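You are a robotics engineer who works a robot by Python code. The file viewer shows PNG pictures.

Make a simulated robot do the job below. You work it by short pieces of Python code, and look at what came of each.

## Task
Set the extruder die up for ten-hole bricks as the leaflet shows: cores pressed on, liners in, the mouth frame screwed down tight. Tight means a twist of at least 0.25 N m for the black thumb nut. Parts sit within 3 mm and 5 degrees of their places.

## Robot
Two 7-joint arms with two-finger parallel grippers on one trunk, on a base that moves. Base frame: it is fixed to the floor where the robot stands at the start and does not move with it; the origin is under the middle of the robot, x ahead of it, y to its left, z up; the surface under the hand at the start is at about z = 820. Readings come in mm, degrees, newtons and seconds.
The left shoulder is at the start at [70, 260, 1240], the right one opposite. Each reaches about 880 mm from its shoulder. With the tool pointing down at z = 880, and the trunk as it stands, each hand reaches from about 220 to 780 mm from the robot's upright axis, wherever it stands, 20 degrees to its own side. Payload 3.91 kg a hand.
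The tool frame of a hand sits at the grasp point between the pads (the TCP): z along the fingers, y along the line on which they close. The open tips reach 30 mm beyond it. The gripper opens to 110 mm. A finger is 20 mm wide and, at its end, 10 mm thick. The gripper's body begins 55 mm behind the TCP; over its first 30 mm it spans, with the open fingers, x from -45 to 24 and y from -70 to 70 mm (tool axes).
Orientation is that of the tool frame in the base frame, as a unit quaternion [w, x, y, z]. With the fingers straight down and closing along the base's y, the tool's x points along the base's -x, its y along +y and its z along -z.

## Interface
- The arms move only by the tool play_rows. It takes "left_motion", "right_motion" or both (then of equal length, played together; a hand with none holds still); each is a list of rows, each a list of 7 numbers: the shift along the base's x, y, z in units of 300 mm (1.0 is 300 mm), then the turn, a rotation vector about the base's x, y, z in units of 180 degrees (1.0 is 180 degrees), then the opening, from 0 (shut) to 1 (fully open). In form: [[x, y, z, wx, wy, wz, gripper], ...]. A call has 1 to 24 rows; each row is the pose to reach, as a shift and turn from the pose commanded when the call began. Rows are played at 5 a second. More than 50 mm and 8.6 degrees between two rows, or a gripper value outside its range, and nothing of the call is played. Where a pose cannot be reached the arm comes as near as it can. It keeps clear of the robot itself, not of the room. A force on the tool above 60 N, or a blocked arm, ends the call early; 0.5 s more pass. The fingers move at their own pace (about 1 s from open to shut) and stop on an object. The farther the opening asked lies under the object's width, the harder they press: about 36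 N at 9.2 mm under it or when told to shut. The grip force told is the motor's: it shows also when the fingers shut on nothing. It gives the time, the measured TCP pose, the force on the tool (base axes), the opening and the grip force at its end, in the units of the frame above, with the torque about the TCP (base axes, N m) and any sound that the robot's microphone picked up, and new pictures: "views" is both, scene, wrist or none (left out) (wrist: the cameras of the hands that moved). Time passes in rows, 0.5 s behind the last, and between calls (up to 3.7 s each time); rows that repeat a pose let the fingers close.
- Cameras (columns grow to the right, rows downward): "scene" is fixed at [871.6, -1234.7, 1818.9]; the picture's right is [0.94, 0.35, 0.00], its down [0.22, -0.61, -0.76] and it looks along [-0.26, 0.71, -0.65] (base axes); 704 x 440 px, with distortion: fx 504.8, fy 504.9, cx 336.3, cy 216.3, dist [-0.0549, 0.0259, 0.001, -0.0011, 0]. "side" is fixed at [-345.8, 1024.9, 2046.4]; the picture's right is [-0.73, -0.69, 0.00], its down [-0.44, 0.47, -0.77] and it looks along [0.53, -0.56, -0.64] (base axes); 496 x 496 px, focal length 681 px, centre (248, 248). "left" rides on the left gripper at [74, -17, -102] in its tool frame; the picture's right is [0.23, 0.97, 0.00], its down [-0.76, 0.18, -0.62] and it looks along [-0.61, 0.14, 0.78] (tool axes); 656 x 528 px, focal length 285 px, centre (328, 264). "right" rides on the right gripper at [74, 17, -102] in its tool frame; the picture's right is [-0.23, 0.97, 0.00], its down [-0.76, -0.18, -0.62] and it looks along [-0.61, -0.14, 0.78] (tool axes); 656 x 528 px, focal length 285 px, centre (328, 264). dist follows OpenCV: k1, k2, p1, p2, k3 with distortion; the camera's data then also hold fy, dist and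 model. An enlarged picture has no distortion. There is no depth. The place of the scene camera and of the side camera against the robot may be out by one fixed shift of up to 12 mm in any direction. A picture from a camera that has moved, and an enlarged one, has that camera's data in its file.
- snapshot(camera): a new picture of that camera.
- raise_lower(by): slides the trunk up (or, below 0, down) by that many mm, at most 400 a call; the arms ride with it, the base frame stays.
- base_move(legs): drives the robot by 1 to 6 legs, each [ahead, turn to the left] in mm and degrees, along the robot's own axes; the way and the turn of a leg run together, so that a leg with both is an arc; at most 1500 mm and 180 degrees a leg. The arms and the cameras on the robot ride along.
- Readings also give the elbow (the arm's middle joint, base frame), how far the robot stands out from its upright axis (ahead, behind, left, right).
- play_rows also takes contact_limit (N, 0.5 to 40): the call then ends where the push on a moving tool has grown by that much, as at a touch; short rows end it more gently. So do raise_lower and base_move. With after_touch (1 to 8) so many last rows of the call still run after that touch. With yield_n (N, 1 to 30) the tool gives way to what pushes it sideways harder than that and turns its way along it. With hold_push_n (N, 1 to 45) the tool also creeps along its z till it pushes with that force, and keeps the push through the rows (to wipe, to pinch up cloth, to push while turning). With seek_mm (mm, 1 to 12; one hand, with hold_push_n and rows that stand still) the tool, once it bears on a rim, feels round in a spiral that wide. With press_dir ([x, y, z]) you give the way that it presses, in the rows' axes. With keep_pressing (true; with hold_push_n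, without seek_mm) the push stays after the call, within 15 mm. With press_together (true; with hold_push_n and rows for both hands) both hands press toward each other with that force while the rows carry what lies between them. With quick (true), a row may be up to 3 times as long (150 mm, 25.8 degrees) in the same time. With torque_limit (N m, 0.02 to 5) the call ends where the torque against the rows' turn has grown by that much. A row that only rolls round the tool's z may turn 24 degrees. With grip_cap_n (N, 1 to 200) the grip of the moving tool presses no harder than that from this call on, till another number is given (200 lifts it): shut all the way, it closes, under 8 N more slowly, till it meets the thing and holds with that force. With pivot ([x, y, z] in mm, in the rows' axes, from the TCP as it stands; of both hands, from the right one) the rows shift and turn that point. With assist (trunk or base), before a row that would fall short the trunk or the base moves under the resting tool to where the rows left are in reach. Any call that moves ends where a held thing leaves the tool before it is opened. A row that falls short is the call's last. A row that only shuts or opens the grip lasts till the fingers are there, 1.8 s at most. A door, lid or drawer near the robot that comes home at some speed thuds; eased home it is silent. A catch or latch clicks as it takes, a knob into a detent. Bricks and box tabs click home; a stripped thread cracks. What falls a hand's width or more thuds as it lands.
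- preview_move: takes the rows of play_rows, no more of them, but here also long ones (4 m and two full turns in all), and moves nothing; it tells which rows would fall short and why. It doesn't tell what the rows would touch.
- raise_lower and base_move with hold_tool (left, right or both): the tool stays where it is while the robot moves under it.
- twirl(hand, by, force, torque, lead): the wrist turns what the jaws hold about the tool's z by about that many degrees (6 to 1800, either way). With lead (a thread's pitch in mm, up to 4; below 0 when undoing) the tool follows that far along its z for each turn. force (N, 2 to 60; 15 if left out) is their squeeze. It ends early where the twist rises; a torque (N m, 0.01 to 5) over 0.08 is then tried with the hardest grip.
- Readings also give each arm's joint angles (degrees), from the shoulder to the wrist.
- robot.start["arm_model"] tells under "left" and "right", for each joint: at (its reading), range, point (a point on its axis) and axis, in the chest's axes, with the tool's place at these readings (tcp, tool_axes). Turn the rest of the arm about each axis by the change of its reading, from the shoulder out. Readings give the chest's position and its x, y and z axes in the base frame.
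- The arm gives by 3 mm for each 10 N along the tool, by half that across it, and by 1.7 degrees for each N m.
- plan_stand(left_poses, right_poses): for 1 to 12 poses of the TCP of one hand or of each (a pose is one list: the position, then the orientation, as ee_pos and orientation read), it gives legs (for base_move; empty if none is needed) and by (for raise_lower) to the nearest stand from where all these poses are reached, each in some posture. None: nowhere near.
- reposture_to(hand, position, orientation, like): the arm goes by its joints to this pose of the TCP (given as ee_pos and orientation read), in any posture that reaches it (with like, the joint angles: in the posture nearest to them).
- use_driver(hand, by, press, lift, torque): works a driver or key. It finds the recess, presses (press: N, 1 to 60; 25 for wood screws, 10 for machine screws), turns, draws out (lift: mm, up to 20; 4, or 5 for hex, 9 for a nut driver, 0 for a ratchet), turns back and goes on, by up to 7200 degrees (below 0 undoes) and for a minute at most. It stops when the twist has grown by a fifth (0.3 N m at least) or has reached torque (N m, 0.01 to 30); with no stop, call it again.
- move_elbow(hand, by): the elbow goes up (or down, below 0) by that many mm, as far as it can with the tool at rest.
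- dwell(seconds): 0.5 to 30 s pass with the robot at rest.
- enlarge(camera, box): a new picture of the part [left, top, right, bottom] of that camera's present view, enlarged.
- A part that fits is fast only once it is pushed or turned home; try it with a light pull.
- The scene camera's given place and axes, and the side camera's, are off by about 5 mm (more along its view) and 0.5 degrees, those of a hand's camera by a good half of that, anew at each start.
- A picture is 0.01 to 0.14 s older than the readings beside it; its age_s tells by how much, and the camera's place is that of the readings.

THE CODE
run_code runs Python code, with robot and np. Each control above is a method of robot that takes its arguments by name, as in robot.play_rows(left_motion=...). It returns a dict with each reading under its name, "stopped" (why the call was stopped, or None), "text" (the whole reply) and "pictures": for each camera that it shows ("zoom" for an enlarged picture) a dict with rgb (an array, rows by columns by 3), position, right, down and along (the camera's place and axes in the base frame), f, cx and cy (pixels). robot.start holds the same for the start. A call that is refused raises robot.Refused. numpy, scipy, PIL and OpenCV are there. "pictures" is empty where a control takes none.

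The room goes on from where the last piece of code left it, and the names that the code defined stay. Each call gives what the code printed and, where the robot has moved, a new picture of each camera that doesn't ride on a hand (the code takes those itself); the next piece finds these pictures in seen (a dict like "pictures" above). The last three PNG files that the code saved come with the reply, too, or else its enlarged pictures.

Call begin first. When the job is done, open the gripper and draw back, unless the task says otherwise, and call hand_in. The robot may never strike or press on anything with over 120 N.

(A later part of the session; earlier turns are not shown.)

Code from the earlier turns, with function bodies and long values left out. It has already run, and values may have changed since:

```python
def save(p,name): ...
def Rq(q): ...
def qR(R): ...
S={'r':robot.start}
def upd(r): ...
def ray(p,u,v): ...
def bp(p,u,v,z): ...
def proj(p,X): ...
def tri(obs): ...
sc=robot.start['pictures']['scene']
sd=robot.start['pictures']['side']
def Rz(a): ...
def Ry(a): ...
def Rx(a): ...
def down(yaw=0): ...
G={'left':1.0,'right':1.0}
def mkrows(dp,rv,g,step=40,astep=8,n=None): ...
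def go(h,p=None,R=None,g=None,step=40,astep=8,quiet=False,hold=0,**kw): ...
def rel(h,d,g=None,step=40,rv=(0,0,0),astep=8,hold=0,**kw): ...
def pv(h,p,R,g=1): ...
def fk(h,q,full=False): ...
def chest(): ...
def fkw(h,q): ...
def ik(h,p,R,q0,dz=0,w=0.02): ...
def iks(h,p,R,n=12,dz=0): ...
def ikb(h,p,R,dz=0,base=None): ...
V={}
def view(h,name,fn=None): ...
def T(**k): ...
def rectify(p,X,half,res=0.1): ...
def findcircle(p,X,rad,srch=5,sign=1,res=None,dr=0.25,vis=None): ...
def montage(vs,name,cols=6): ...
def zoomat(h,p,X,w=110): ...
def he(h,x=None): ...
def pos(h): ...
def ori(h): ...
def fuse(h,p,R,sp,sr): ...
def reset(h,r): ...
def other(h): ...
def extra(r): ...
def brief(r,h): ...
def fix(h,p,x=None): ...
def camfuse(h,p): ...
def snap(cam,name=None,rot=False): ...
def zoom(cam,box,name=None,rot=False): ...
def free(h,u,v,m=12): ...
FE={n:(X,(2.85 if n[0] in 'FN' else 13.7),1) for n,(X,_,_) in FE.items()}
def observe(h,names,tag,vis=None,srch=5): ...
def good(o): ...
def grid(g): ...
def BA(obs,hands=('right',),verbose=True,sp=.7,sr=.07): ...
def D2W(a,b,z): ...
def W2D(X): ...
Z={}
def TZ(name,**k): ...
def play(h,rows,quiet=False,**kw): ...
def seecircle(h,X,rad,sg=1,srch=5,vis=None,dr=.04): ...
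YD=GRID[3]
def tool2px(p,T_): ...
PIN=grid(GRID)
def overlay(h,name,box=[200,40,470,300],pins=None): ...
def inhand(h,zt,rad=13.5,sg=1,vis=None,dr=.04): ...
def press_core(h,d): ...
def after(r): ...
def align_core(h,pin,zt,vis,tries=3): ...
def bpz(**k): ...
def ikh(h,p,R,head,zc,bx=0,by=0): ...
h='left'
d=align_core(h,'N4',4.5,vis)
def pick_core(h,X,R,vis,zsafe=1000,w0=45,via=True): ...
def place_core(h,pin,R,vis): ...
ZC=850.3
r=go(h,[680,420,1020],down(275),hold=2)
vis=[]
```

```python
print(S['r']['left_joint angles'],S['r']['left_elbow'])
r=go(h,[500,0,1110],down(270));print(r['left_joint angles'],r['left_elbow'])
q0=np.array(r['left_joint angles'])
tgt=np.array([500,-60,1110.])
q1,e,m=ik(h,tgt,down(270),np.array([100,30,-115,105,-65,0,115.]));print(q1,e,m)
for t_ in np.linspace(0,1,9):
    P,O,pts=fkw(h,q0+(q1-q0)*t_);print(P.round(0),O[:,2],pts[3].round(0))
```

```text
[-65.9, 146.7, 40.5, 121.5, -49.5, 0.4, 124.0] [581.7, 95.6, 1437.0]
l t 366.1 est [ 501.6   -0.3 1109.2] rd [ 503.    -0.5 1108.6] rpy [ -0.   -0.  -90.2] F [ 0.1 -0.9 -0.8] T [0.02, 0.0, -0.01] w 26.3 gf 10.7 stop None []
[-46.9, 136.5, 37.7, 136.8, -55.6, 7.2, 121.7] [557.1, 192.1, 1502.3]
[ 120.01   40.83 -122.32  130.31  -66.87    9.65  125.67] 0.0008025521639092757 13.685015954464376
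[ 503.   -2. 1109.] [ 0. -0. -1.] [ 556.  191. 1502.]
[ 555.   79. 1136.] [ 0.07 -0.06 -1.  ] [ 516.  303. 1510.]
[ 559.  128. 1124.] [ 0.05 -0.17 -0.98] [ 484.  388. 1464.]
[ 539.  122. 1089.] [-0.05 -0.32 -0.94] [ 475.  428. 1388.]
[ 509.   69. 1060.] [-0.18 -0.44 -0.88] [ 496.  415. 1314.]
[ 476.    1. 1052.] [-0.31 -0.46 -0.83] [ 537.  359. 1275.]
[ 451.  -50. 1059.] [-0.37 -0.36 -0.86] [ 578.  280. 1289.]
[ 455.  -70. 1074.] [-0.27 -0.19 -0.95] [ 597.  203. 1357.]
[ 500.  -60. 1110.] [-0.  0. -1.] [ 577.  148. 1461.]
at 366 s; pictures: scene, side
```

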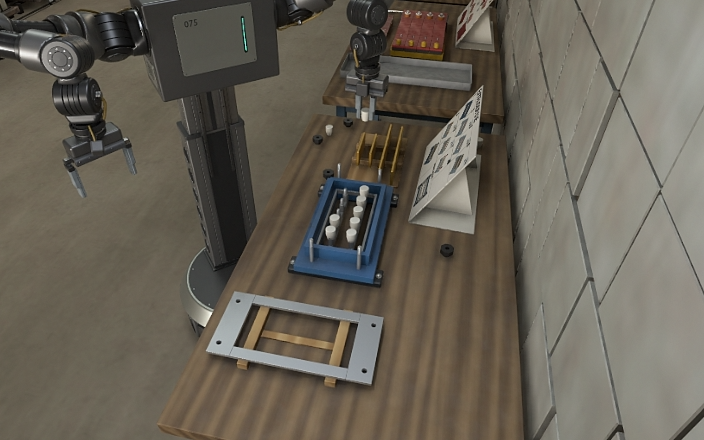

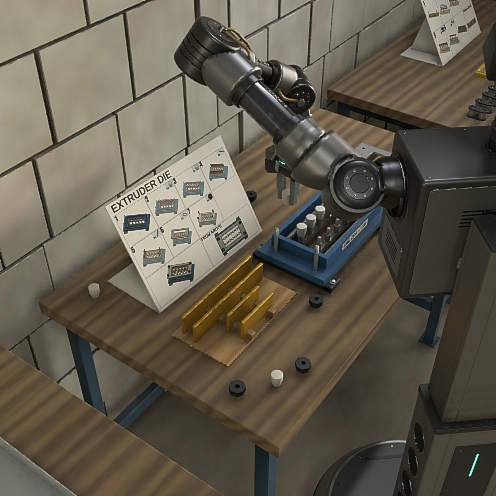

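```python
r=after(robot.reposture_to(hand='left',position=tgt.tolist(),orientation=[float(x) for x in qR(down(270))],like=[float(x) for x in q1]))
print(r['left_joint angles'])
vis=[];print(inhand(h,5.3,vis=vis));zoom(h,[230,130,430,330],'a.png')
```

```text
Traceback (most recent call last):
  File "code46", line 2, in <module>
    r=after(robot.reposture_to(hand='left',position=tgt.tolist(),orientation=[float(x) for x in qR(down(270))],like=[float(x) for x in q1]))
            ~~~~~~~~~~~~~~~~~~^^^^^^^^^^^^^^^^^^^^^^^^^^^^^^^^^^^^^^^^^^^^^^^^^^^^^^^^^^^^^^^^^^^^^^^^^^^^^^^^^^^^^^^^^^^^^^^^^^^^^^^^^^^^^
Refused: it found no way there; nothing moved
at 366 s; pictures: scene, side
```

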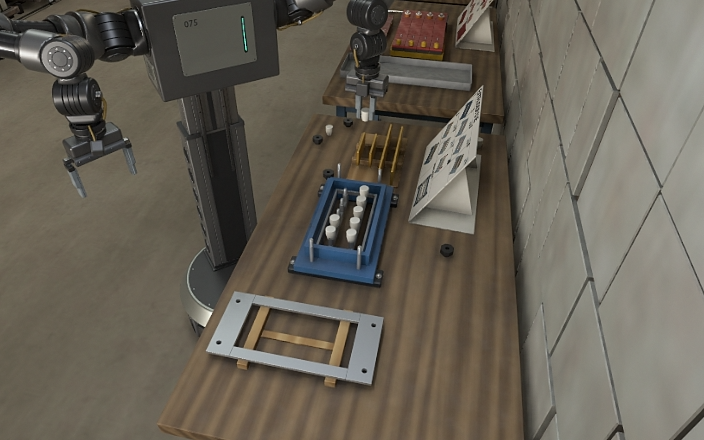

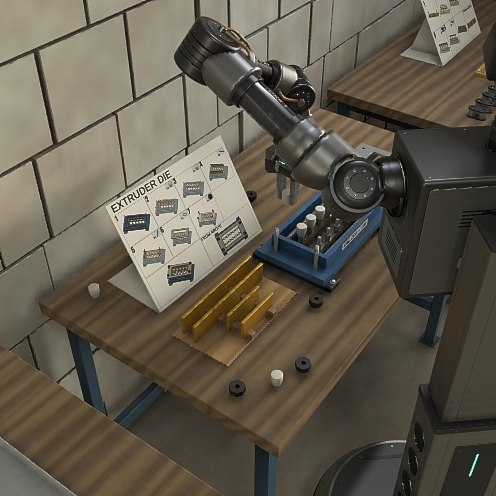

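```python
def jpath(h,q0,q1):
    Ps=np.array([fkw(h,q0+(q1-q0)*t_)[0] for t_ in np.linspace(0,1,21)]);a,b=Ps[0],Ps[-1];u=(b-a)/max(1e-6,np.linalg.norm(b-a))
    dev=max(np.linalg.norm(P-(a+u*np.clip((P-a)@u,0,np.linalg.norm(b-a)))) for P in Ps)
    return round(min(a[2],b[2])-Ps[:,2].min()),round(dev),round(Ps[:,2].min()),round(Ps[:,0].max())
for tg in [[500,-60,1040],[520,30,1050],[520,100,1050],[530,150,1060],[550,0,1060],[480,0,1040]]:
    q1,e,m=ik(h,np.array(tg,float),down(270),np.array([100,30,-115,105,-65,0,115.]));print(tg,q1.round(0),round(e,1),round(m),jpath(h,q0,q1))
```

```text
[500, -60, 1040] [ 108.   41. -122.  128.  -66.   -1.  124.] 0.0 16 (34, 154, 1006, 565)
[520, 30, 1050] [ 113.   57. -125.  134.  -71.   -2.  114.] 0.0 10 (33, 151, 1017, 566)
[520, 100, 1050] [ 116.   71. -126.  139.  -77.   -3.  106.] 0.0 5 (23, 122, 1027, 568)
[530, 150, 1060] [ 123.   82. -127.  138.  -84.    0.   96.] 0.0 0 (17, 112, 1043, 575)
[550, 0, 1060] [ 113.   53. -124.  126.  -70.    3.  110.] 0.0 14 (43, 166, 1017, 573)
[480, 0, 1040] [ 110.   48. -125.  139.  -67.   -5.  126.] 0.0 5 (28, 158, 1012, 557)
at 366 s; pictures: none, as the robot has not moved
```

```python
tgt=np.array([520,30,1060.])
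q1,e,m=ik(h,tgt,down(270),np.array([100,30,-115,105,-65,0,115.]));print(q1,jpath(h,q0,q1))
r=after(robot.reposture_to(hand='left',position=tgt.tolist(),orientation=[float(x) for x in qR(down(270))],like=[float(x) for x in q1]))
print(r['left_joint angles'])
vis=[];print(inhand(h,5.3,vis=vis));zoom(h,[230,130,430,330],'a.png')
```

```text
[ 114.95   56.95 -125.14  134.89  -70.89   -0.09  114.4 ] (36, 147, 1024, 565)
Traceback (most recent call last):
  File "code48", line 4, in <module>
    r=after(robot.reposture_to(hand='left',position=tgt.tolist(),orientation=[float(x) for x in qR(down(270))],like=[float(x) for x in q1]))
            ~~~~~~~~~~~~~~~~~~^^^^^^^^^^^^^^^^^^^^^^^^^^^^^^^^^^^^^^^^^^^^^^^^^^^^^^^^^^^^^^^^^^^^^^^^^^^^^^^^^^^^^^^^^^^^^^^^^^^^^^^^^^^^^
Refused: it found no way there; nothing moved
at 366 s; pictures: scene, side
```

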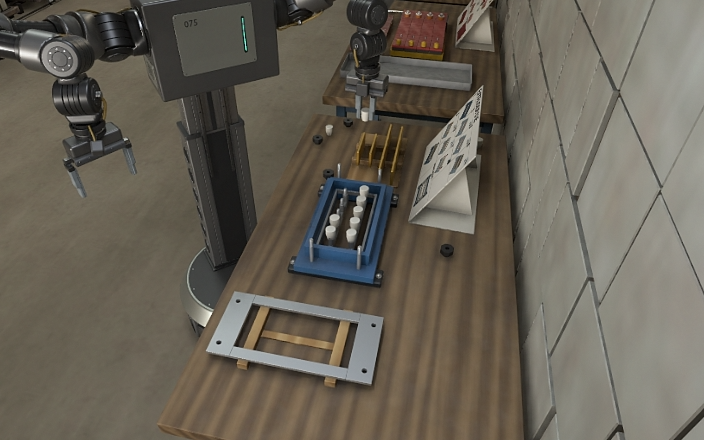

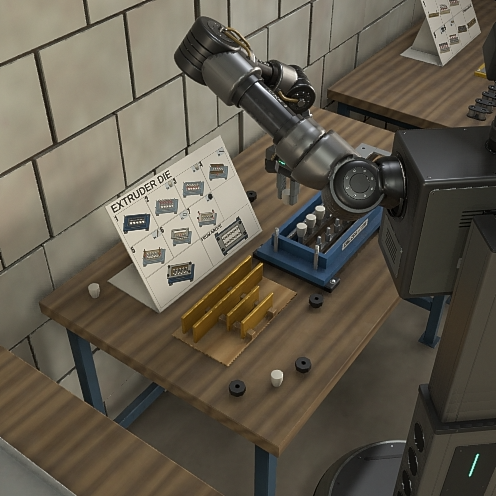

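```python
r=go(h,[550,120,1070],down(270));print(r['left_joint angles'],r['left_elbow'])
r=go(h,[560,230,1050],down(270));print(r['left_joint angles'],r['left_elbow'],r['chest position'])
q0=np.array(r['left_joint angles'])
for tg in [[560,230,1050],[560,150,1050],[560,100,1050]]:
    q1,e,m=ik(h,np.array(tg,float),down(270),np.array([90,60,-105,115,-65,0,90.]));print(tg,q1.round(0),round(e,1),round(m),jpath(h,q0,q1))
```

```text
l t 367.3 est [ 551.9  120.7 1070.6] rd [ 553.4  121.2 1071.1] rpy [  0.   -0.1 -90.2] F [-0.4 -0.6 -1. ] T [-0.02, 0.03, -0.01] w 26.3 gf 11.2 stop None []
[-38.7, 112.8, 24.3, 133.4, -65.8, 1.6, 96.3] [536.3, 333.9, 1427.6]
l t 369.3 est [ 559.5  228.7 1049.8] rd [ 559.   227.4 1049.7] rpy [  0.2  -0.  -89.9] F [-0.1 -0.8 -0.9] T [0.03, 0.0, -0.02] w 26.3 gf 10.2 stop None []
[13.0, 103.1, -30.7, 128.9, -68.5, -0.8, 74.6] [473.2, 428.9, 1402.6] [0.8, -0.3, 1327.2]
[560, 230, 1050] [ 20. 101. -35. 129. -72.  -1.  74.] 0.0 12 (0, 0, 1049, 560)
[560, 150, 1050] [ 111.   82. -117.  130.  -84.   -1.   89.] 0.0 0 (29, 38, 1020, 560)
[560, 100, 1050] [ 114.   72. -124.  130.  -77.   -1.   96.] 0.0 7 (44, 57, 1005, 560)
at 369 s; pictures: scene, side
```

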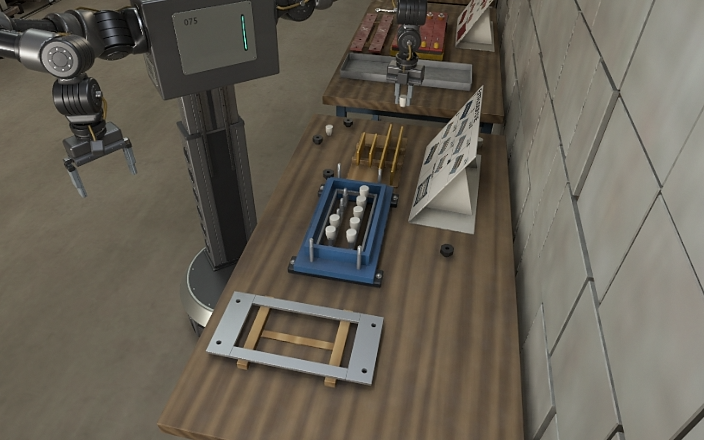

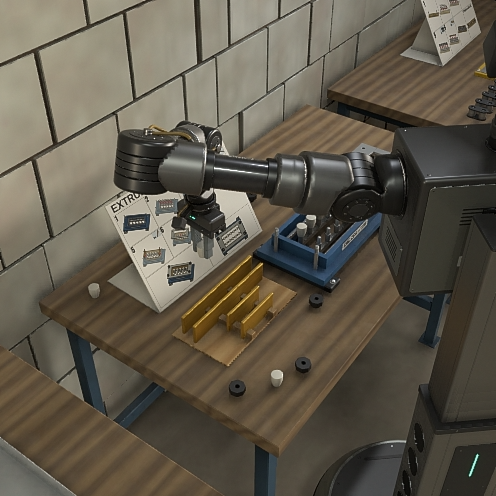

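```python
for tgt in [np.array([550,80,1030.]),np.array([560,130,1030.]),np.array([540,40,1030.])]:
    q1,e,m=ik(h,tgt,down(270),np.array([100,60,-115,120,-65,0,100.]));print(q1,jpath(h,q0,q1))
    try:
        r=after(robot.reposture_to(hand='left',position=tgt.tolist(),orientation=[float(x) for x in qR(down(270))],like=[float(x) for x in q1]));break
    except robot.Refused as ex: print(ex)
print(S['r']['left_joint angles'])
vis=[];print(inhand(h,5.3,vis=vis));zoom(h,[230,130,430,330],'a.png')
```

```text
[ 108.44   67.66 -122.55  129.76  -73.71   -4.37  100.09] (37, 56, 993, 560)
base [-3.0, 0.4, -40.8] chest [-0.1, -1.5, 1327.9] stop None []
l t 373.0 est [ 550.8   79.1 1030.7] rd [ 550.8   79.1 1030.7] rpy [  0.    0.  -89.8] F [-0.3  0.1 -0.5] T [0.0, -0.01, 0.01] w 26.3 gf 10.2 stop None []
r t 373.0 est [  67.5 -554.8 1150.7] rd [  67.5 -554.8 1150.7] rpy [  0.1  -0.2 154.7] F [-0.1 -0.1 -0.3] T [0.0, -0.03, 0.02] w 110.1 gf 0.0 stop None []
[105.7, 68.1, -118.6, 129.6, -75.6, -4.4, 100.4]
(array([0.69, 0.25, 5.3 ]), np.float64(12.72938147745511), np.float64(1.9540442741989195))
at 373 s; pictures: scene, side, a.png
```

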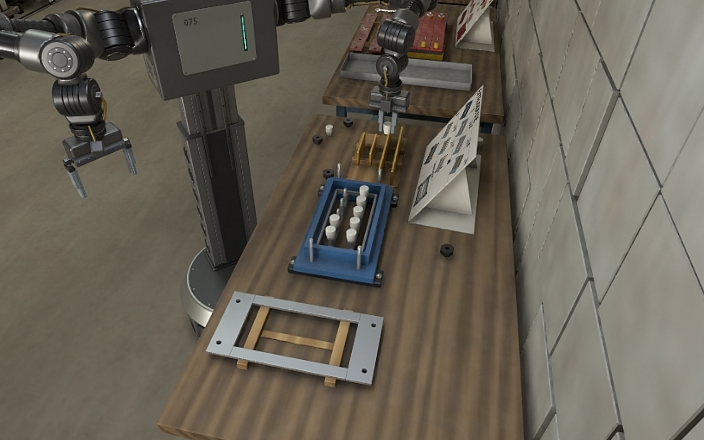

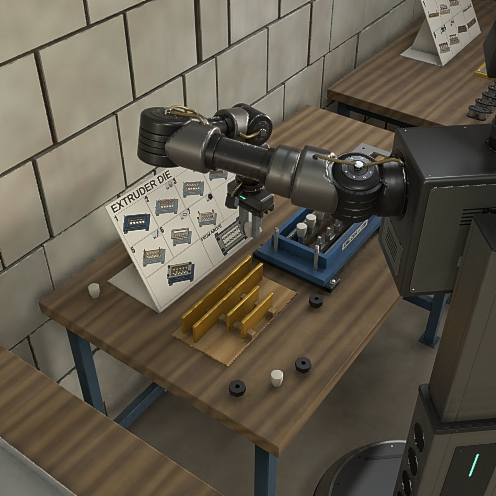

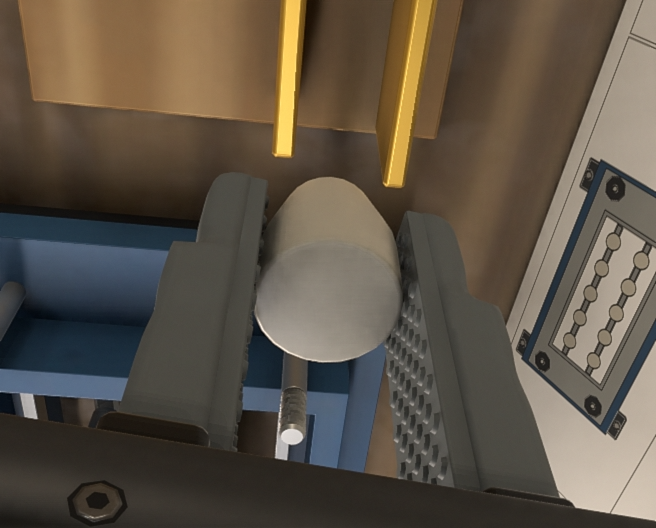

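```python
def go(h,p=None,R=None,g=None,step=40,astep=8,quiet=False,hold=0,**kw):
    g=G[h] if g is None else g
    p=pos(h) if p is None else np.array(p,float); R=ori(h) if R is None else R
    while True:
        dp=p-pos(h); rv=np.degrees((R*ori(h).inv()).as_rotvec())
        rows=mkrows(dp,rv,g,step,astep)
        last=len(rows)+hold<=24
        if not last: rows=rows[:20]
        else: rows=rows+[rows[-1]]*hold
        r=play(h,rows,quiet=quiet or not last,**kw)
        if 'out of reach' in r['text']: raise RuntimeError('short '+str(r[h+'_joint angles']))
        if r['stopped'] and 'contact_limit' not in kw: raise RuntimeError('stopped')
        if last or r['stopped']: return r
place_core(h,'N2',down(270+YD),vis);montage(vis,'a.png',6)
Z['sd']=sd;Z['sc']=sc
print(tri([(sd,105,206),(sc,484,85)]),tri([(sd,160,312),(V['l1'],443,148),(Z['l1'],493,153),(Z['l3'],151,88)]),tri([(V['l1'],552,164),(Z['l1'],624,174),(Z['m1'],419,250)]))
print(tri([(sd,220,135),(sc,482,89)]))
```

```text
pin-model [ 1.87 -0.18] r 2.87 s 1.68 inhand [ 1.25 -0.57  5.3 ] 0.93 d [ 2.89 -1.28]
 pin-model [1.51 0.24] r 2.87 s 1.67 inhand [ 1.25 -0.36  5.3 ] 1.06 d [0.9  0.24]
l t 380.8 est [ 500.1 -216.4  923.4] rd [ 499.5 -217.   922.9] rpy [  0.   -0.1 -81.9] F [-1.9 -0.5  0.8] T [-0.01, 0.08, 0.02] w 26.3 gf 10.7 stop None []
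l t 382.6 est [ 500.1 -216.3  920.6] rd [ 500.2 -215.5  920.4] rpy [  0.   -0.1 -81.9] F [-3.  -1.2 -0.3] T [0.0, 0.07, 0.0] w 26.3 gf 11.0 stop None ['heard: snap']
l t 385.3 est [ 500.2 -215.5  920.3] rd [ 500.2 -215.5  920.4] rpy [  0.   -0.1 -81.9] F [-2.8  0.8 12.1] T [0.05, 0.07, -0.01] w 26.3 gf 10.7 stop None []
 pull [-3.9, -1.9, -6.0] 0.0
l t 391.7 est [ 501.2 -216.  1000.2] rd [ 502.7 -216.8 1000.4] rpy [  0.1  -0.1 -82. ] F [-0.3  0.4  0.5] T [0.02, 0.01, -0.04] w 38.3 gf 0.0 stop None []
(array([ 794.03,  317.44, 1098.65]), [9.5, 9.5]) (array([634.33, 308.97, 840.84]), [3.7, 2.7, 2.9, 2.0]) (array([835.93, 324.76, 821.7 ]), [1.1, 1.7, 0.6])
(array([ 770.03,    4.61, 1199.15]), [54.4, 54.4])
at 392 s; pictures: scene, side, a.png
```

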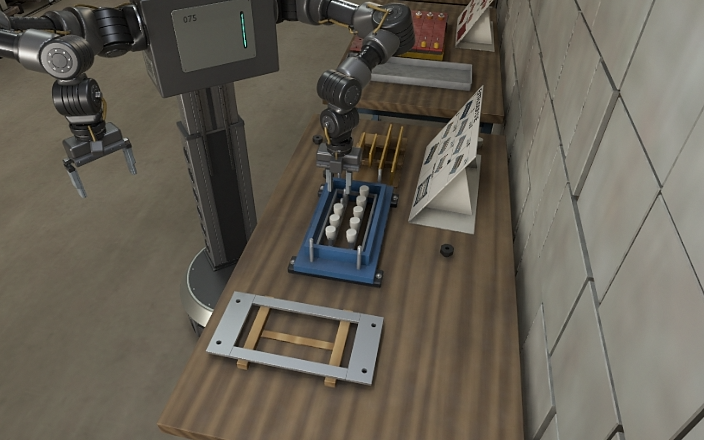

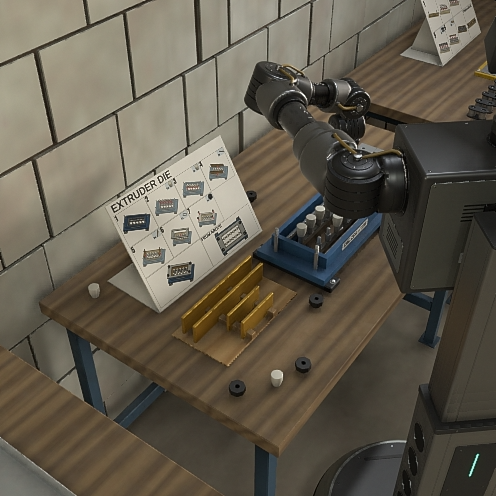

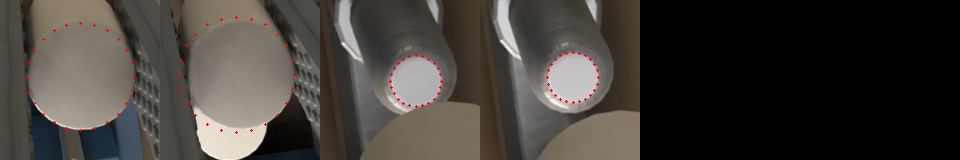

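```python
def lean(yaw,t): # top of the hand leans to the camera's side by t degrees
    return down(yaw)*Ry(-t)
Rl=lean(295,25);print(Rl.as_matrix())
X=FE['c10'][0]
for bx,hd,zc in [(120,0,1330),(120,-10,1330),(120,0,1260),(130,-10,1280),(130,-15,1300)]:
    for P_ in [[X[0],X[1],858],[X[0]-25,X[1]+40,1000],[620,400,858]]:
        o=ikh('left',P_,Rl,hd,zc,bx);P,O,pts=fk('left',np.array(o[2]),True);W=[(Rz(hd).apply(p+[0,0,zc])+[bx,0,0]).round(0).tolist() for p in pts[3:6]]
        print(bx,hd,zc,o,W)
```

```text
[[-0.38  0.91  0.18]
 [ 0.82  0.42 -0.38]
 [-0.42  0.   -0.91]]
120 0 1330 (np.float64(0.0), 6, [69.0, 20.0, -141.0, 15.0, -8.0, 55.0, 77.0]) [[519.0, 371.0, 1178.0], [721.0, 433.0, 1076.0], [779.0, 454.0, 1029.0]]
120 0 1330 (np.float64(0.0), 27, [87.0, 38.0, -109.0, 45.0, -57.0, 33.0, 40.0]) [[505.0, 470.0, 1304.0], [732.0, 479.0, 1245.0], [756.0, 491.0, 1173.0]]
120 0 1330 (np.float64(0.0), 39, [57.0, 59.0, -86.0, 84.0, -45.0, 4.0, 45.0]) [[377.0, 568.0, 1211.0], [572.0, 499.0, 1103.0], [589.0, 474.0, 1032.0]]
120 -10 1330 (np.float64(0.0), 31, [68.0, 41.0, -101.0, 33.0, -46.0, 32.0, 38.0]) [[550.0, 417.0, 1210.0], [759.0, 446.0, 1109.0], [781.0, 458.0, 1035.0]]
120 -10 1330 (np.float64(0.0), 26, [85.0, 59.0, -102.0, 61.0, -58.0, 25.0, 43.0]) [[504.0, 510.0, 1305.0], [730.0, 495.0, 1246.0], [753.0, 497.0, 1172.0]]
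120 -10 1330 (np.float64(0.0), 47, [45.0, 73.0, -80.0, 92.0, -37.0, 4.0, 47.0]) [[396.0, 574.0, 1235.0], [574.0, 496.0, 1104.0], [591.0, 471.0, 1033.0]]
120 0 1260 (np.float64(0.0), 27, [79.0, 26.0, -118.0, 29.0, -45.0, 41.0, 46.0]) [[533.0, 401.0, 1179.0], [750.0, 429.0, 1096.0], [780.0, 452.0, 1028.0]]
120 0 1260 (np.float64(0.0), 24, [96.0, 40.0, -113.0, 51.0, -60.0, 35.0, 45.0]) [[498.0, 481.0, 1280.0], [728.0, 477.0, 1241.0], [756.0, 492.0, 1170.0]]
120 0 1260 (np.float64(0.0), 32, [65.0, 64.0, -87.0, 93.0, -52.0, 4.0, 51.0]) [[366.0, 587.0, 1180.0], [569.0, 501.0, 1099.0], [584.0, 477.0, 1027.0]]
130 -10 1280 (np.float64(0.0), 32, [71.0, 49.0, -94.0, 50.0, -52.0, 22.0, 40.0]) [[542.0, 461.0, 1190.0], [760.0, 450.0, 1104.0], [781.0, 448.0, 1029.0]]
130 -10 1280 (np.float64(0.0), 23, [94.0, 62.0, -106.0, 68.0, -61.0, 25.0, 46.0]) [[500.0, 524.0, 1286.0], [729.0, 494.0, 1246.0], [755.0, 495.0, 1173.0]]
130 -10 1280 (np.float64(0.0), 41, [45.0, 79.0, -75.0, 101.0, -43.0, 3.0, 51.0]) [[384.0, 591.0, 1214.0], [569.0, 501.0, 1102.0], [584.0, 474.0, 1031.0]]
130 -15 1300 (np.float64(0.0), 34, [64.0, 57.0, -88.0, 53.0, -50.0, 20.0, 39.0]) [[544.0, 469.0, 1199.0], [758.0, 461.0, 1104.0], [779.0, 458.0, 1030.0]]
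130 -15 1300 (np.float64(0.0), 23, [88.0, 71.0, -101.0, 72.0, -61.0, 22.0, 45.0]) [[501.0, 530.0, 1289.0], [728.0, 498.0, 1241.0], [751.0, 496.0, 1167.0]]
130 -15 1300 (np.float64(0.0), 43, [28.0, 84.0, -66.0, 101.0, -34.0, 4.0, 50.0]) [[403.0, 583.0, 1246.0], [570.0, 500.0, 1105.0], [587.0, 475.0, 1033.0]]
at 392 s; pictures: none, as the robot has not moved
```

```python
go(h,[474,-137,1050],down(250),g=45/110)
r=after(robot.base_move(legs=[[0,45]]))
go(h,[340,272,1020],down(270))
vis=[];pick_core(h,FE['c6'][0],down(270),vis)
go(h,[430,235,1050],down(295))
r=after(robot.base_move(legs=[[0,-43]]))
place_core(h,'N1',down(270+YD),vis);montage(vis,'a.png',6)
```

```text
l t 393.1 est [ 473.6 -138.1 1050.9] rd [ 473.1 -139.3 1052. ] rpy [   0.     0.2 -110. ] F [ 0.3 -0.2 -0.3] T [0.02, 0.04, -0.02] w 45.7 gf 0.0 stop None []
base [0.4, -2.9, 5.2] chest [0.7, -0.1, 1329.5] stop None []
l t 396.0 est [ 430.   242.2 1051.1] rd [ 430.   242.2 1051.1] rpy [ -0.1  -0.1 -64.3] F [-0.7  0.6  0. ] T [-0.02, 0.01, 0.02] w 45.7 gf 0.0 stop None []
r t 396.0 est [ 443.6 -340.2 1150.8] rd [ 443.6 -340.2 1150.8] rpy [   0.1   -0.1 -159.6] F [ 0.1  0.7 -0.1] T [-0.03, -0.01, -0.01] w 110.1 gf 0.0 stop None []
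l t 397.3 est [ 339.4  271.7 1020. ] rd [ 339.   271.6 1020. ] rpy [  0.2  -0.  -89.9] F [-1.   0.1  0.6] T [-0.02, -0.04, 0.06] w 45.7 gf 0.1 stop None []
l t 398.6 est [ 296.2  273.5 1004.2] rd [ 296.2  273.5 1004.2] rpy [ -0.7   0.1 -90.2] F [ 0.1  0.4 -0.3] T [0.01, 0.01, 0.0] w 45.7 gf 0.0 stop None ['left hand out of reach, approached as far as the arm can: row 2 (row 2: joint 3, 4 at its end (1 is at the shoulder); short by 10.0 mm and 0.0 degrees)']
Traceback (most recent call last):
  File "code53", line 5, in <module>
    vis=[];pick_core(h,FE['c6'][0],down(270),vis)
           ~~~~~~~~~^^^^^^^^^^^^^^^^^^^^^^^^^^^^^
  File "code43", line 3, in pick_core
    if via: go(h,[X[0],X[1],zsafe],R,g=w0/110,quiet=True)
            ~~^^^^^^^^^^^^^^^^^^^^^^^^^^^^^^^^^^^^^^^^^^^
  File "code51", line 12, in go
    if 'out of reach' in r['text']: raise RuntimeError('short '+str(r[h+'_joint angles']))
                                    ^^^^^^^^^^^^^^^^^^^^^^^^^^^^^^^^^^^^^^^^^^^^^^^^^^^^^^
RuntimeError: short [111.5, 22.1, -146.4, 143.7, -42.4, -20.5, 96.4]
at 399 s; pictures: scene, side
```

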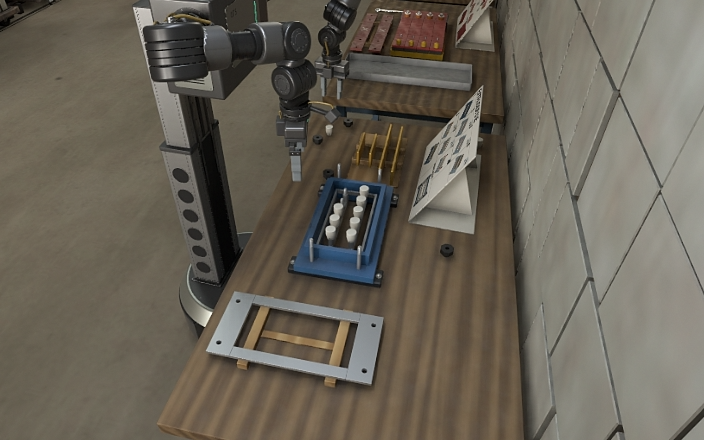

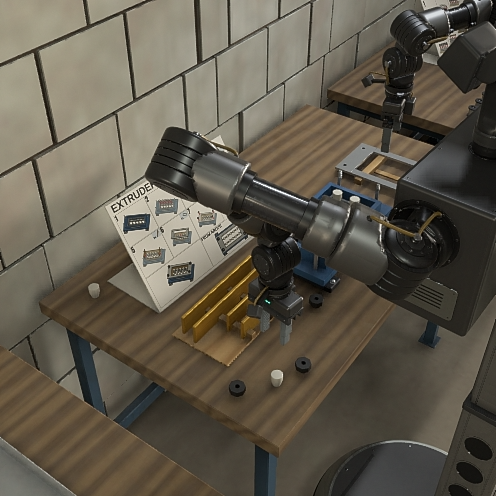

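```python
go(h,[298,272,930],down(270))
vis=[];pick_core(h,FE['c6'][0],down(270),vis,zsafe=925)
go(h,[340,265,990],down(270))
go(h,[430,235,1050],down(295))
r=after(robot.base_move(legs=[[0,-43]]))
place_core(h,'N1',down(270+YD),vis);montage(vis,'a.png',6)
```

```text
l t 399.6 est [298.6 271.8 929.8] rd [299.1 271.6 929.6] rpy [  0.3  -0.1 -89.9] F [0.  0.9 0. ] T [0.02, -0.03, 0.01] w 45.7 gf 0.2 stop None []
 core [286.11 272.6  850.3 ] 13.44 2.66
 core [286.28 272.24 850.3 ] 13.39 2.48
l t 408.2 est [286.2 272.1 855.8] rd [285.8 271.  855.5] rpy [  0.   0. -90.] F [-0.1  0.5  0.9] T [-0.01, -0.01, -0.01] w 26.0 gf 10.8 stop None []
l t 409.2 est [285.9 272.2 924.9] rd [285.4 272.4 925. ] rpy [  0.  -0. -90.] F [ 0.6 -0.4 -0.5] T [0.04, 0.01, -0.01] w 26.0 gf 10.6 stop None []
l t 410.3 est [339.9 264.9 990.3] rd [339.8 264.6 990.9] rpy [  0.  -0. -90.] F [-0.2 -0.1 -0.7] T [-0.04, -0.02, 0.02] w 26.0 gf 10.8 stop None []
l t 411.8 est [ 429.1  234.7 1049.3] rd [ 428.1  234.4 1048.5] rpy [ -0.    0.1 -65. ] F [ 0.4 -0.4 -1. ] T [0.01, -0.02, 0.0] w 26.0 gf 10.6 stop None []
base [1.9, -0.4, -37.3] chest [0.2, -2.0, 1340.8] stop None []
l t 414.6 est [ 473.8 -118.3 1049.1] rd [ 473.8 -118.3 1049.1] rpy [  -0.2    0.1 -107.7] F [-0.1  0.1  0.1] T [0.0, 0.03, 0.0] w 26.0 gf 11.0 stop None []
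r t 414.6 est [  96.9 -551.3 1151.8] rd [  96.9 -551.3 1151.8] rpy [  0.   -0.2 157.9] F [-0.3 -0.8  0. ] T [0.01, 0.0, 0.0] w 110.1 gf 0.1 stop None []
 pin-model [ 0.96 -0.16] r 2.87 s 1.69 inhand [ 0.19 -0.62  5.3 ] 0.92 d [ 1.17 -0.67]
 pin-model [ 1.62 -0.38] r 2.86 s 1.68 inhand [ 0.17 -0.62  5.3 ] 0.92 d [ 1.1  -0.68]
 pin-model [1.56 0.7 ] r 2.85 s 1.68 inhand [ 0.21 -0.6   5.3 ] 0.96 d [0.54 0.91]
l t 421.6 est [ 493.6 -167.5  923.4] rd [ 493.4 -167.8  921.6] rpy [  0.    0.  -81.7] F [-0.7  0.8 -0.3] T [0.03, 0.03, -0.03] w 26.0 gf 10.5 stop None []
l t 424.3 est [ 493.5 -167.7  918.6] rd [ 493.  -167.6  918.9] rpy [  0.    0.1 -81.7] F [-0.2  2.8  6.8] T [-0.03, 0.01, -0.03] w 26.0 gf 10.6 stop None ['heard: snap']
l t 425.2 est [ 493.4 -167.7  917.4] rd [ 493.  -167.6  918.9] rpy [  0.1   0.1 -81.7] F [-2.8  2.4  7.6] T [0.04, 0.04, 0.01] w 26.0 gf 10.5 stop None []
 pull [-2.6, 1.5, -5.0] 0.0
l t 430.9 est [ 492.8 -167.9  999.3] rd [ 492.5 -168.3 1000.8] rpy [  0.    0.1 -81.7] F [-0.2  0.1 -0.3] T [0.01, 0.01, 0.04] w 38.4 gf 0.0 stop None []
at 431 s; pictures: scene, side, a.png
```

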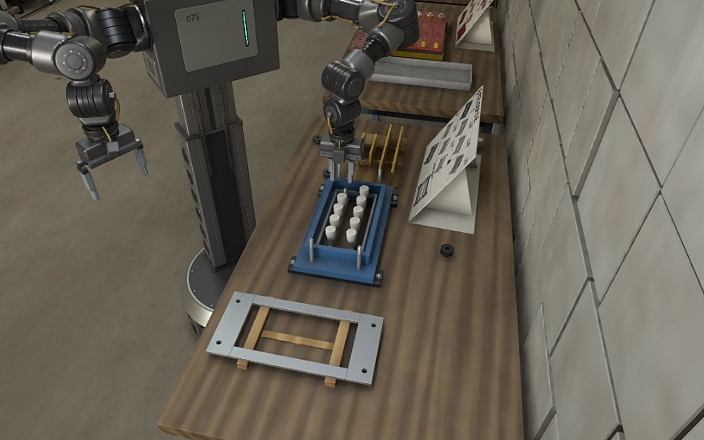

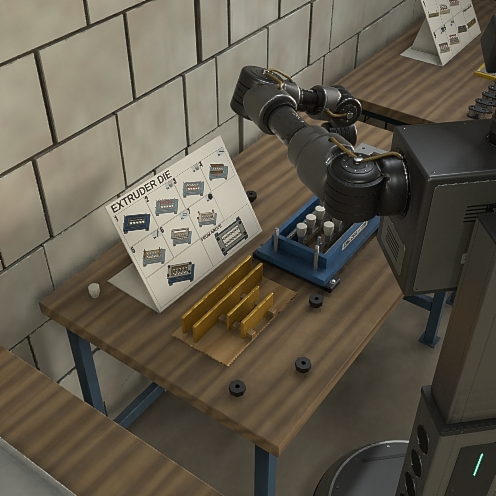

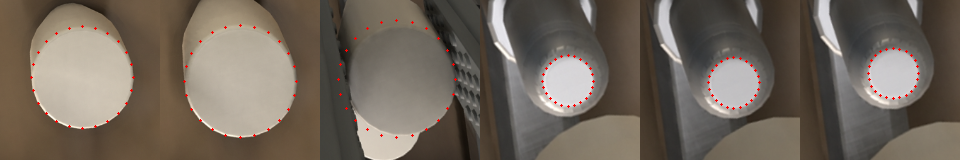

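```python
go(h,[485,-55,1060],down(250),g=45/110)
r=after(robot.base_move(legs=[[0,30],[120,0]]))
r=after(robot.raise_lower(by=-40))
r=go(h,[620,420,1030],lean(295,10));print(r['left_joint angles'],r['left_elbow'])
X=FE['c10'][0].copy();X[2]=ZC
Rl=lean(295,25);ax=Rl.apply([0,0,1])
r=go(h,X-ax*150,Rl,hold=2);print(r['left_joint angles'],r['left_elbow'])
snap(h,'a.png');zoom('side',[40,100,260,340],'b.png')
```

```text
l t 432.1 est [ 486.   -53.6 1061. ] rd [ 486.8  -52.5 1061.8] rpy [   0.2   -0.1 -110. ] F [-1.3 -0.4 -0.7] T [-0.01, -0.03, 0.01] w 45.2 gf 0.1 stop None []
base [115.0, -10.8, -7.7] chest [120.3, -17.0, 1342.0] stop None []
l t 435.2 est [ 567.5  178.8 1059.9] rd [ 567.5  178.8 1059.9] rpy [  0.    0.  -80.2] F [1.1 0.2 0.3] T [0.01, 0.05, -0.02] w 45.2 gf 0.1 stop None []
r t 435.2 est [ 477.4 -445.6 1150.7] rd [ 477.4 -445.6 1150.7] rpy [  -0.1   -0.3 -172.4] F [ 0.4  0.6 -0.3] T [0.0, 0.05, 0.02] w 110.1 gf 0.0 stop None []
base [114.7, -10.7, -7.7] chest [116.7, -16.2, 1305.6] stop None []
l t 436.4 est [ 565.9  179.4 1021.2] rd [ 565.9  179.4 1021.2] rpy [  0.2   0.1 -80.2] F [0.1 0.1 0.2] T [-0.01, 0.0, 0.01] w 45.2 gf 0.1 stop None []
r t 436.4 est [ 473.3 -445.  1111.7] rd [ 473.3 -445.  1111.7] rpy [  -0.    -0.2 -172.4] F [-1.1  0.7 -0.9] T [-0.03, 0.02, -0.02] w 110.1 gf 0.1 stop None []
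l t 438.5 est [ 618.1  418.8 1028.7] rd [ 617.5  418.4 1028.3] rpy [  0.1 -10.  -65.2] F [ 0.6 -0.3 -0.3] T [0.05, 0.0, -0.01] w 45.2 gf 0.1 stop None []
[112.1, 74.1, -120.5, 106.3, -70.4, 7.4, 64.1] [391.9, 568.5, 1334.8]
l t 440.3 est [786.7 438.4 985.8] rd [786.7 438.2 985.6] rpy [ -0.2 -25.1 -64.7] F [0.7 0.6 0. ] T [0.0, 0.01, 0.01] w 45.2 gf 0.0 stop None []
[93.5, 54.0, -119.6, 55.5, -50.2, 35.7, 45.4] [500.7, 488.5, 1300.8]
at 440 s; pictures: scene, side, a.png, b.png
```

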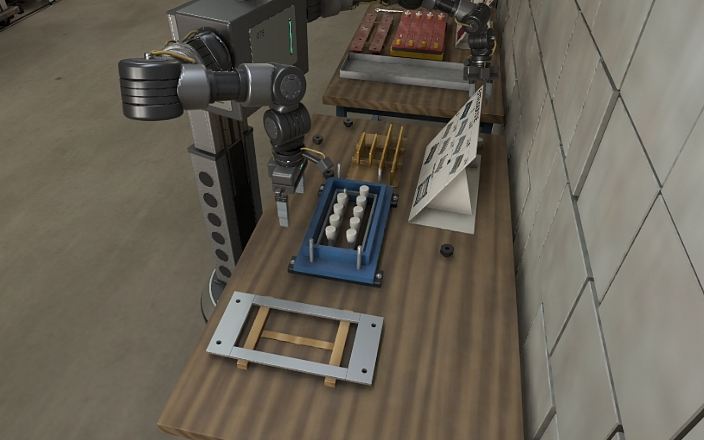

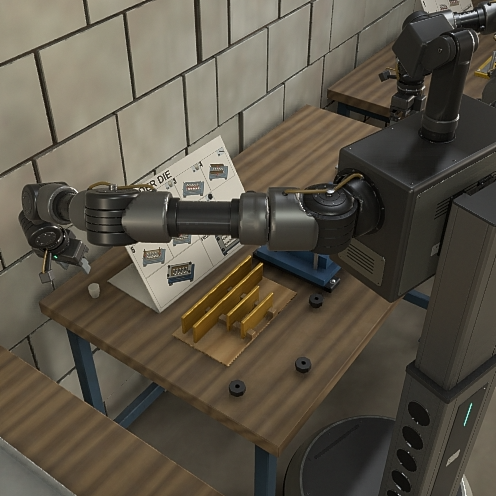

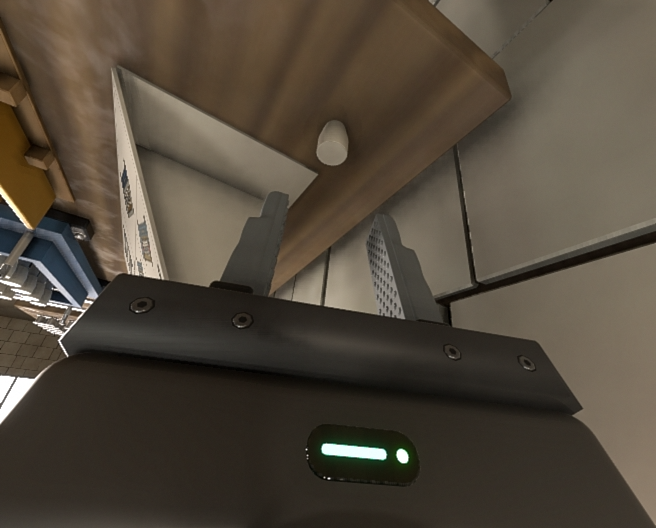

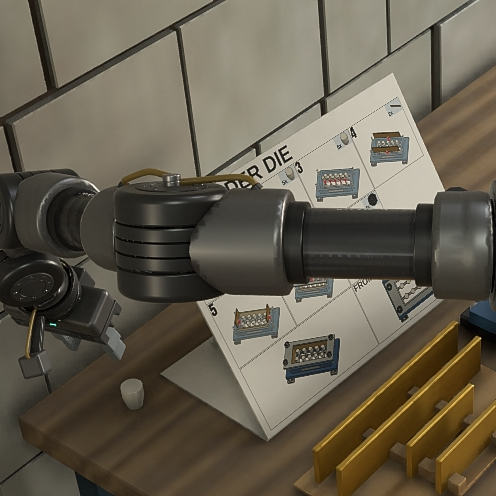

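```python
p=snap(h);print('table far edge',bp(p,510,98,820),bp(p,400,190,820),bp(Z['m1'],558,131,820),'stand corner',bp(p,319,174,822))
vis=[]
r=go(h,X-ax*75,Rl,hold=2,contact_limit=5,step=20)
Y,rr,s=seecircle(h,X,13.5,vis=vis);print(Y,rr,s);assert s>1.5
B=Y-[0,0,6]
r=go(h,B-ax*36,Rl,hold=2,contact_limit=5,step=15)
Y,rr,s=seecircle(h,Y,13.5,srch=3,vis=vis);print(Y,rr,s);assert s>1.5
B=Y-[0,0,6]
r=go(h,B-ax*14,Rl,hold=1,contact_limit=5,step=10)
montage(vis,'a.png',2);zoom(h,[230,130,430,330],'b.png');zoom('side',[20,160,180,330],'c.png')
```

```text
table far edge [900.61 493.98 820.  ] [919.4  369.27 820.  ] [896.07 495.97 820.  ] stand corner [836.05 327.67 822.  ]
l t 443.8 est [800.6 410.4 918.8] rd [801.3 410.9 919.5] rpy [ -0.1 -25.1 -65. ] F [ 0.  -0.5 -0.4] T [-0.02, 0.05, -0.02] w 45.2 gf 0.0 stop None []
[815.45 381.1  850.3 ] 13.430346901244976 2.202631623306247
l t 446.2 est [808.7 395.2 877.4] rd [807.8 395.9 878.4] rpy [ -0.  -24.9 -65. ] F [-0.2  0.2  0.8] T [0.02, -0.01, -0.02] w 45.2 gf 0.0 stop None []
[815.68 381.25 850.3 ] 13.513214408992335 1.836658437205118
l t 447.6 est [813.4 386.7 856.9] rd [814.4 386.8 856.6] rpy [ -0.1 -24.9 -65. ] F [-0.5  0.2  0.5] T [0.02, -0.03, 0.0] w 45.2 gf 0.0 stop None []
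at 448 s; pictures: scene, side, a.png, b.png, c.png
```

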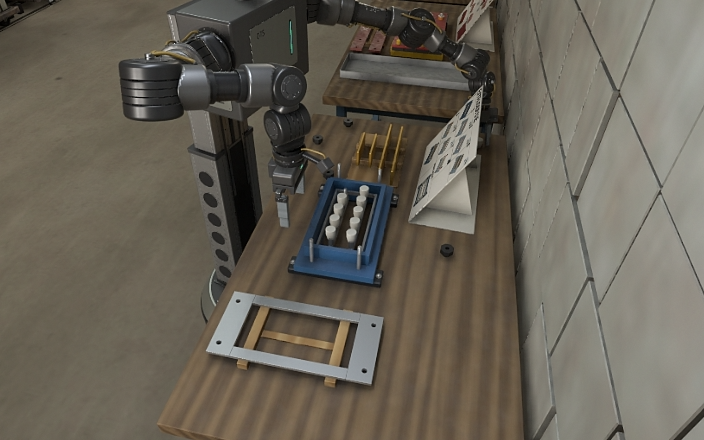

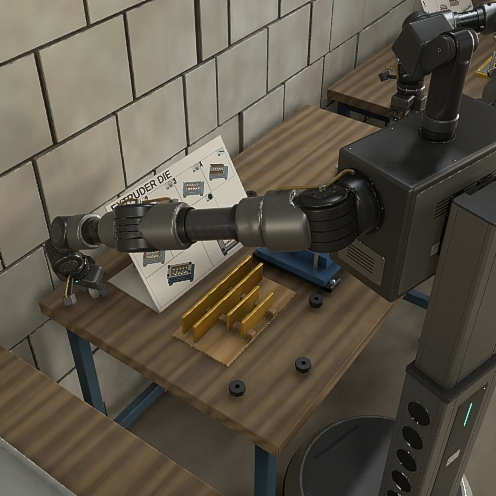

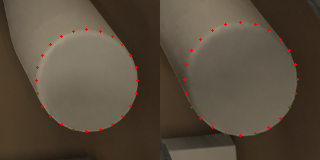

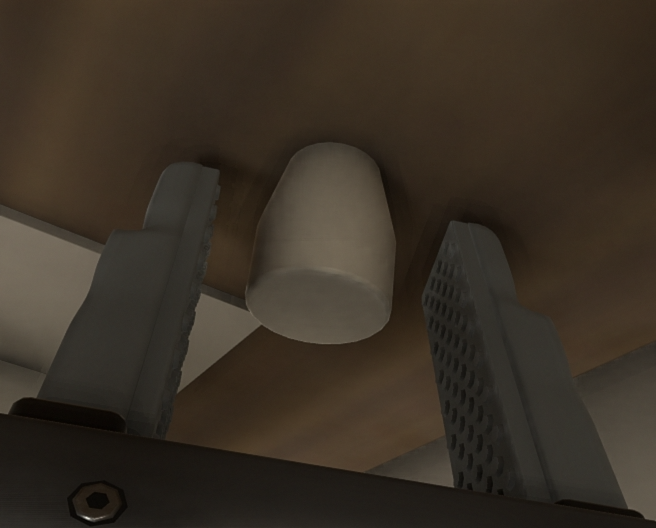

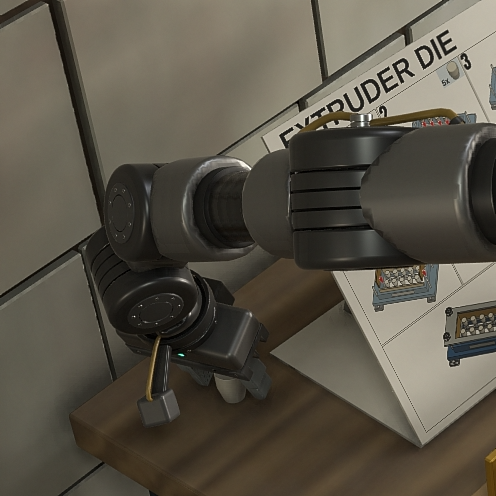

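```python
def softgrip(h):
    rel(h,[0,0,0],g=33/110,hold=1,grip_cap_n=10,quiet=True)
    rel(h,[0,0,0],g=28/110,hold=2,grip_cap_n=10,quiet=True)
    r=rel(h,[0,0,0],g=22/110,hold=3,grip_cap_n=10,quiet=True)
    r=rel(h,[0,0,0],g=18/110,hold=2,grip_cap_n=13);assert 24.5<r[h+'_width']<27.5
softgrip(h);zg=pos(h)[2]
rel(h,[-3,6,25],step=10);zoom(h,[230,130,430,330],'a.png')
go(h,[690,410,zg+25],Rl,step=25,hold=1)
go(h,[690,410,zg+4],Rl,step=10,hold=1)
r=rel(h,[0,0,-8],step=1,contact_limit=2.5)
zoom(h,[230,130,430,330],'b.png')
```

```text
l t 452.3 est [813.6 386.6 857.1] rd [813.9 386.4 857.4] rpy [ -0.1 -24.9 -65. ] F [-0.4 -0.1 -0.4] T [0.02, 0.02, 0.02] w 25.8 gf 10.5 stop None []
l t 453.3 est [810.2 392.6 882.1] rd [808.7 392.3 881.9] rpy [ -0.  -24.9 -65.1] F [ 0.3  0.5 -0.3] T [0.05, -0.03, -0.03] w 25.8 gf 10.4 stop None []
l t 455.0 est [690.5 409.2 882.2] rd [691.1 408.2 882.4] rpy [  0.1 -25.  -65. ] F [ 0.7 -0.2 -1.1] T [0.01, -0.02, -0.04] w 25.8 gf 10.7 stop None []
l t 455.9 est [690.1 410.3 861.2] rd [690.4 410.8 861.3] rpy [  0.1 -25.  -65. ] F [ 0.7 -0.6 -1. ] T [0.01, -0.02, 0.01] w 25.8 gf 11.0 stop None []
l t 457.5 est [690.3 412.  857.5] rd [690.3 412.  857.5] rpy [  0.3 -25.  -65. ] F [-1.  -0.6  0.8] T [0.01, 0.0, 0.0] w 25.8 gf 10.6 stop stopped in row 5 (left hand): the force on the tool changed by as much as was asked; the commanded pose now lies on the row's line, as far along as the tool got ["stopped in row 5 (left hand): the force on the tool changed by as much as was asked; the commanded pose now lies on the row's line, as far along as the tool got"]
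at 458 s; pictures: scene, side, a.png, b.png
```

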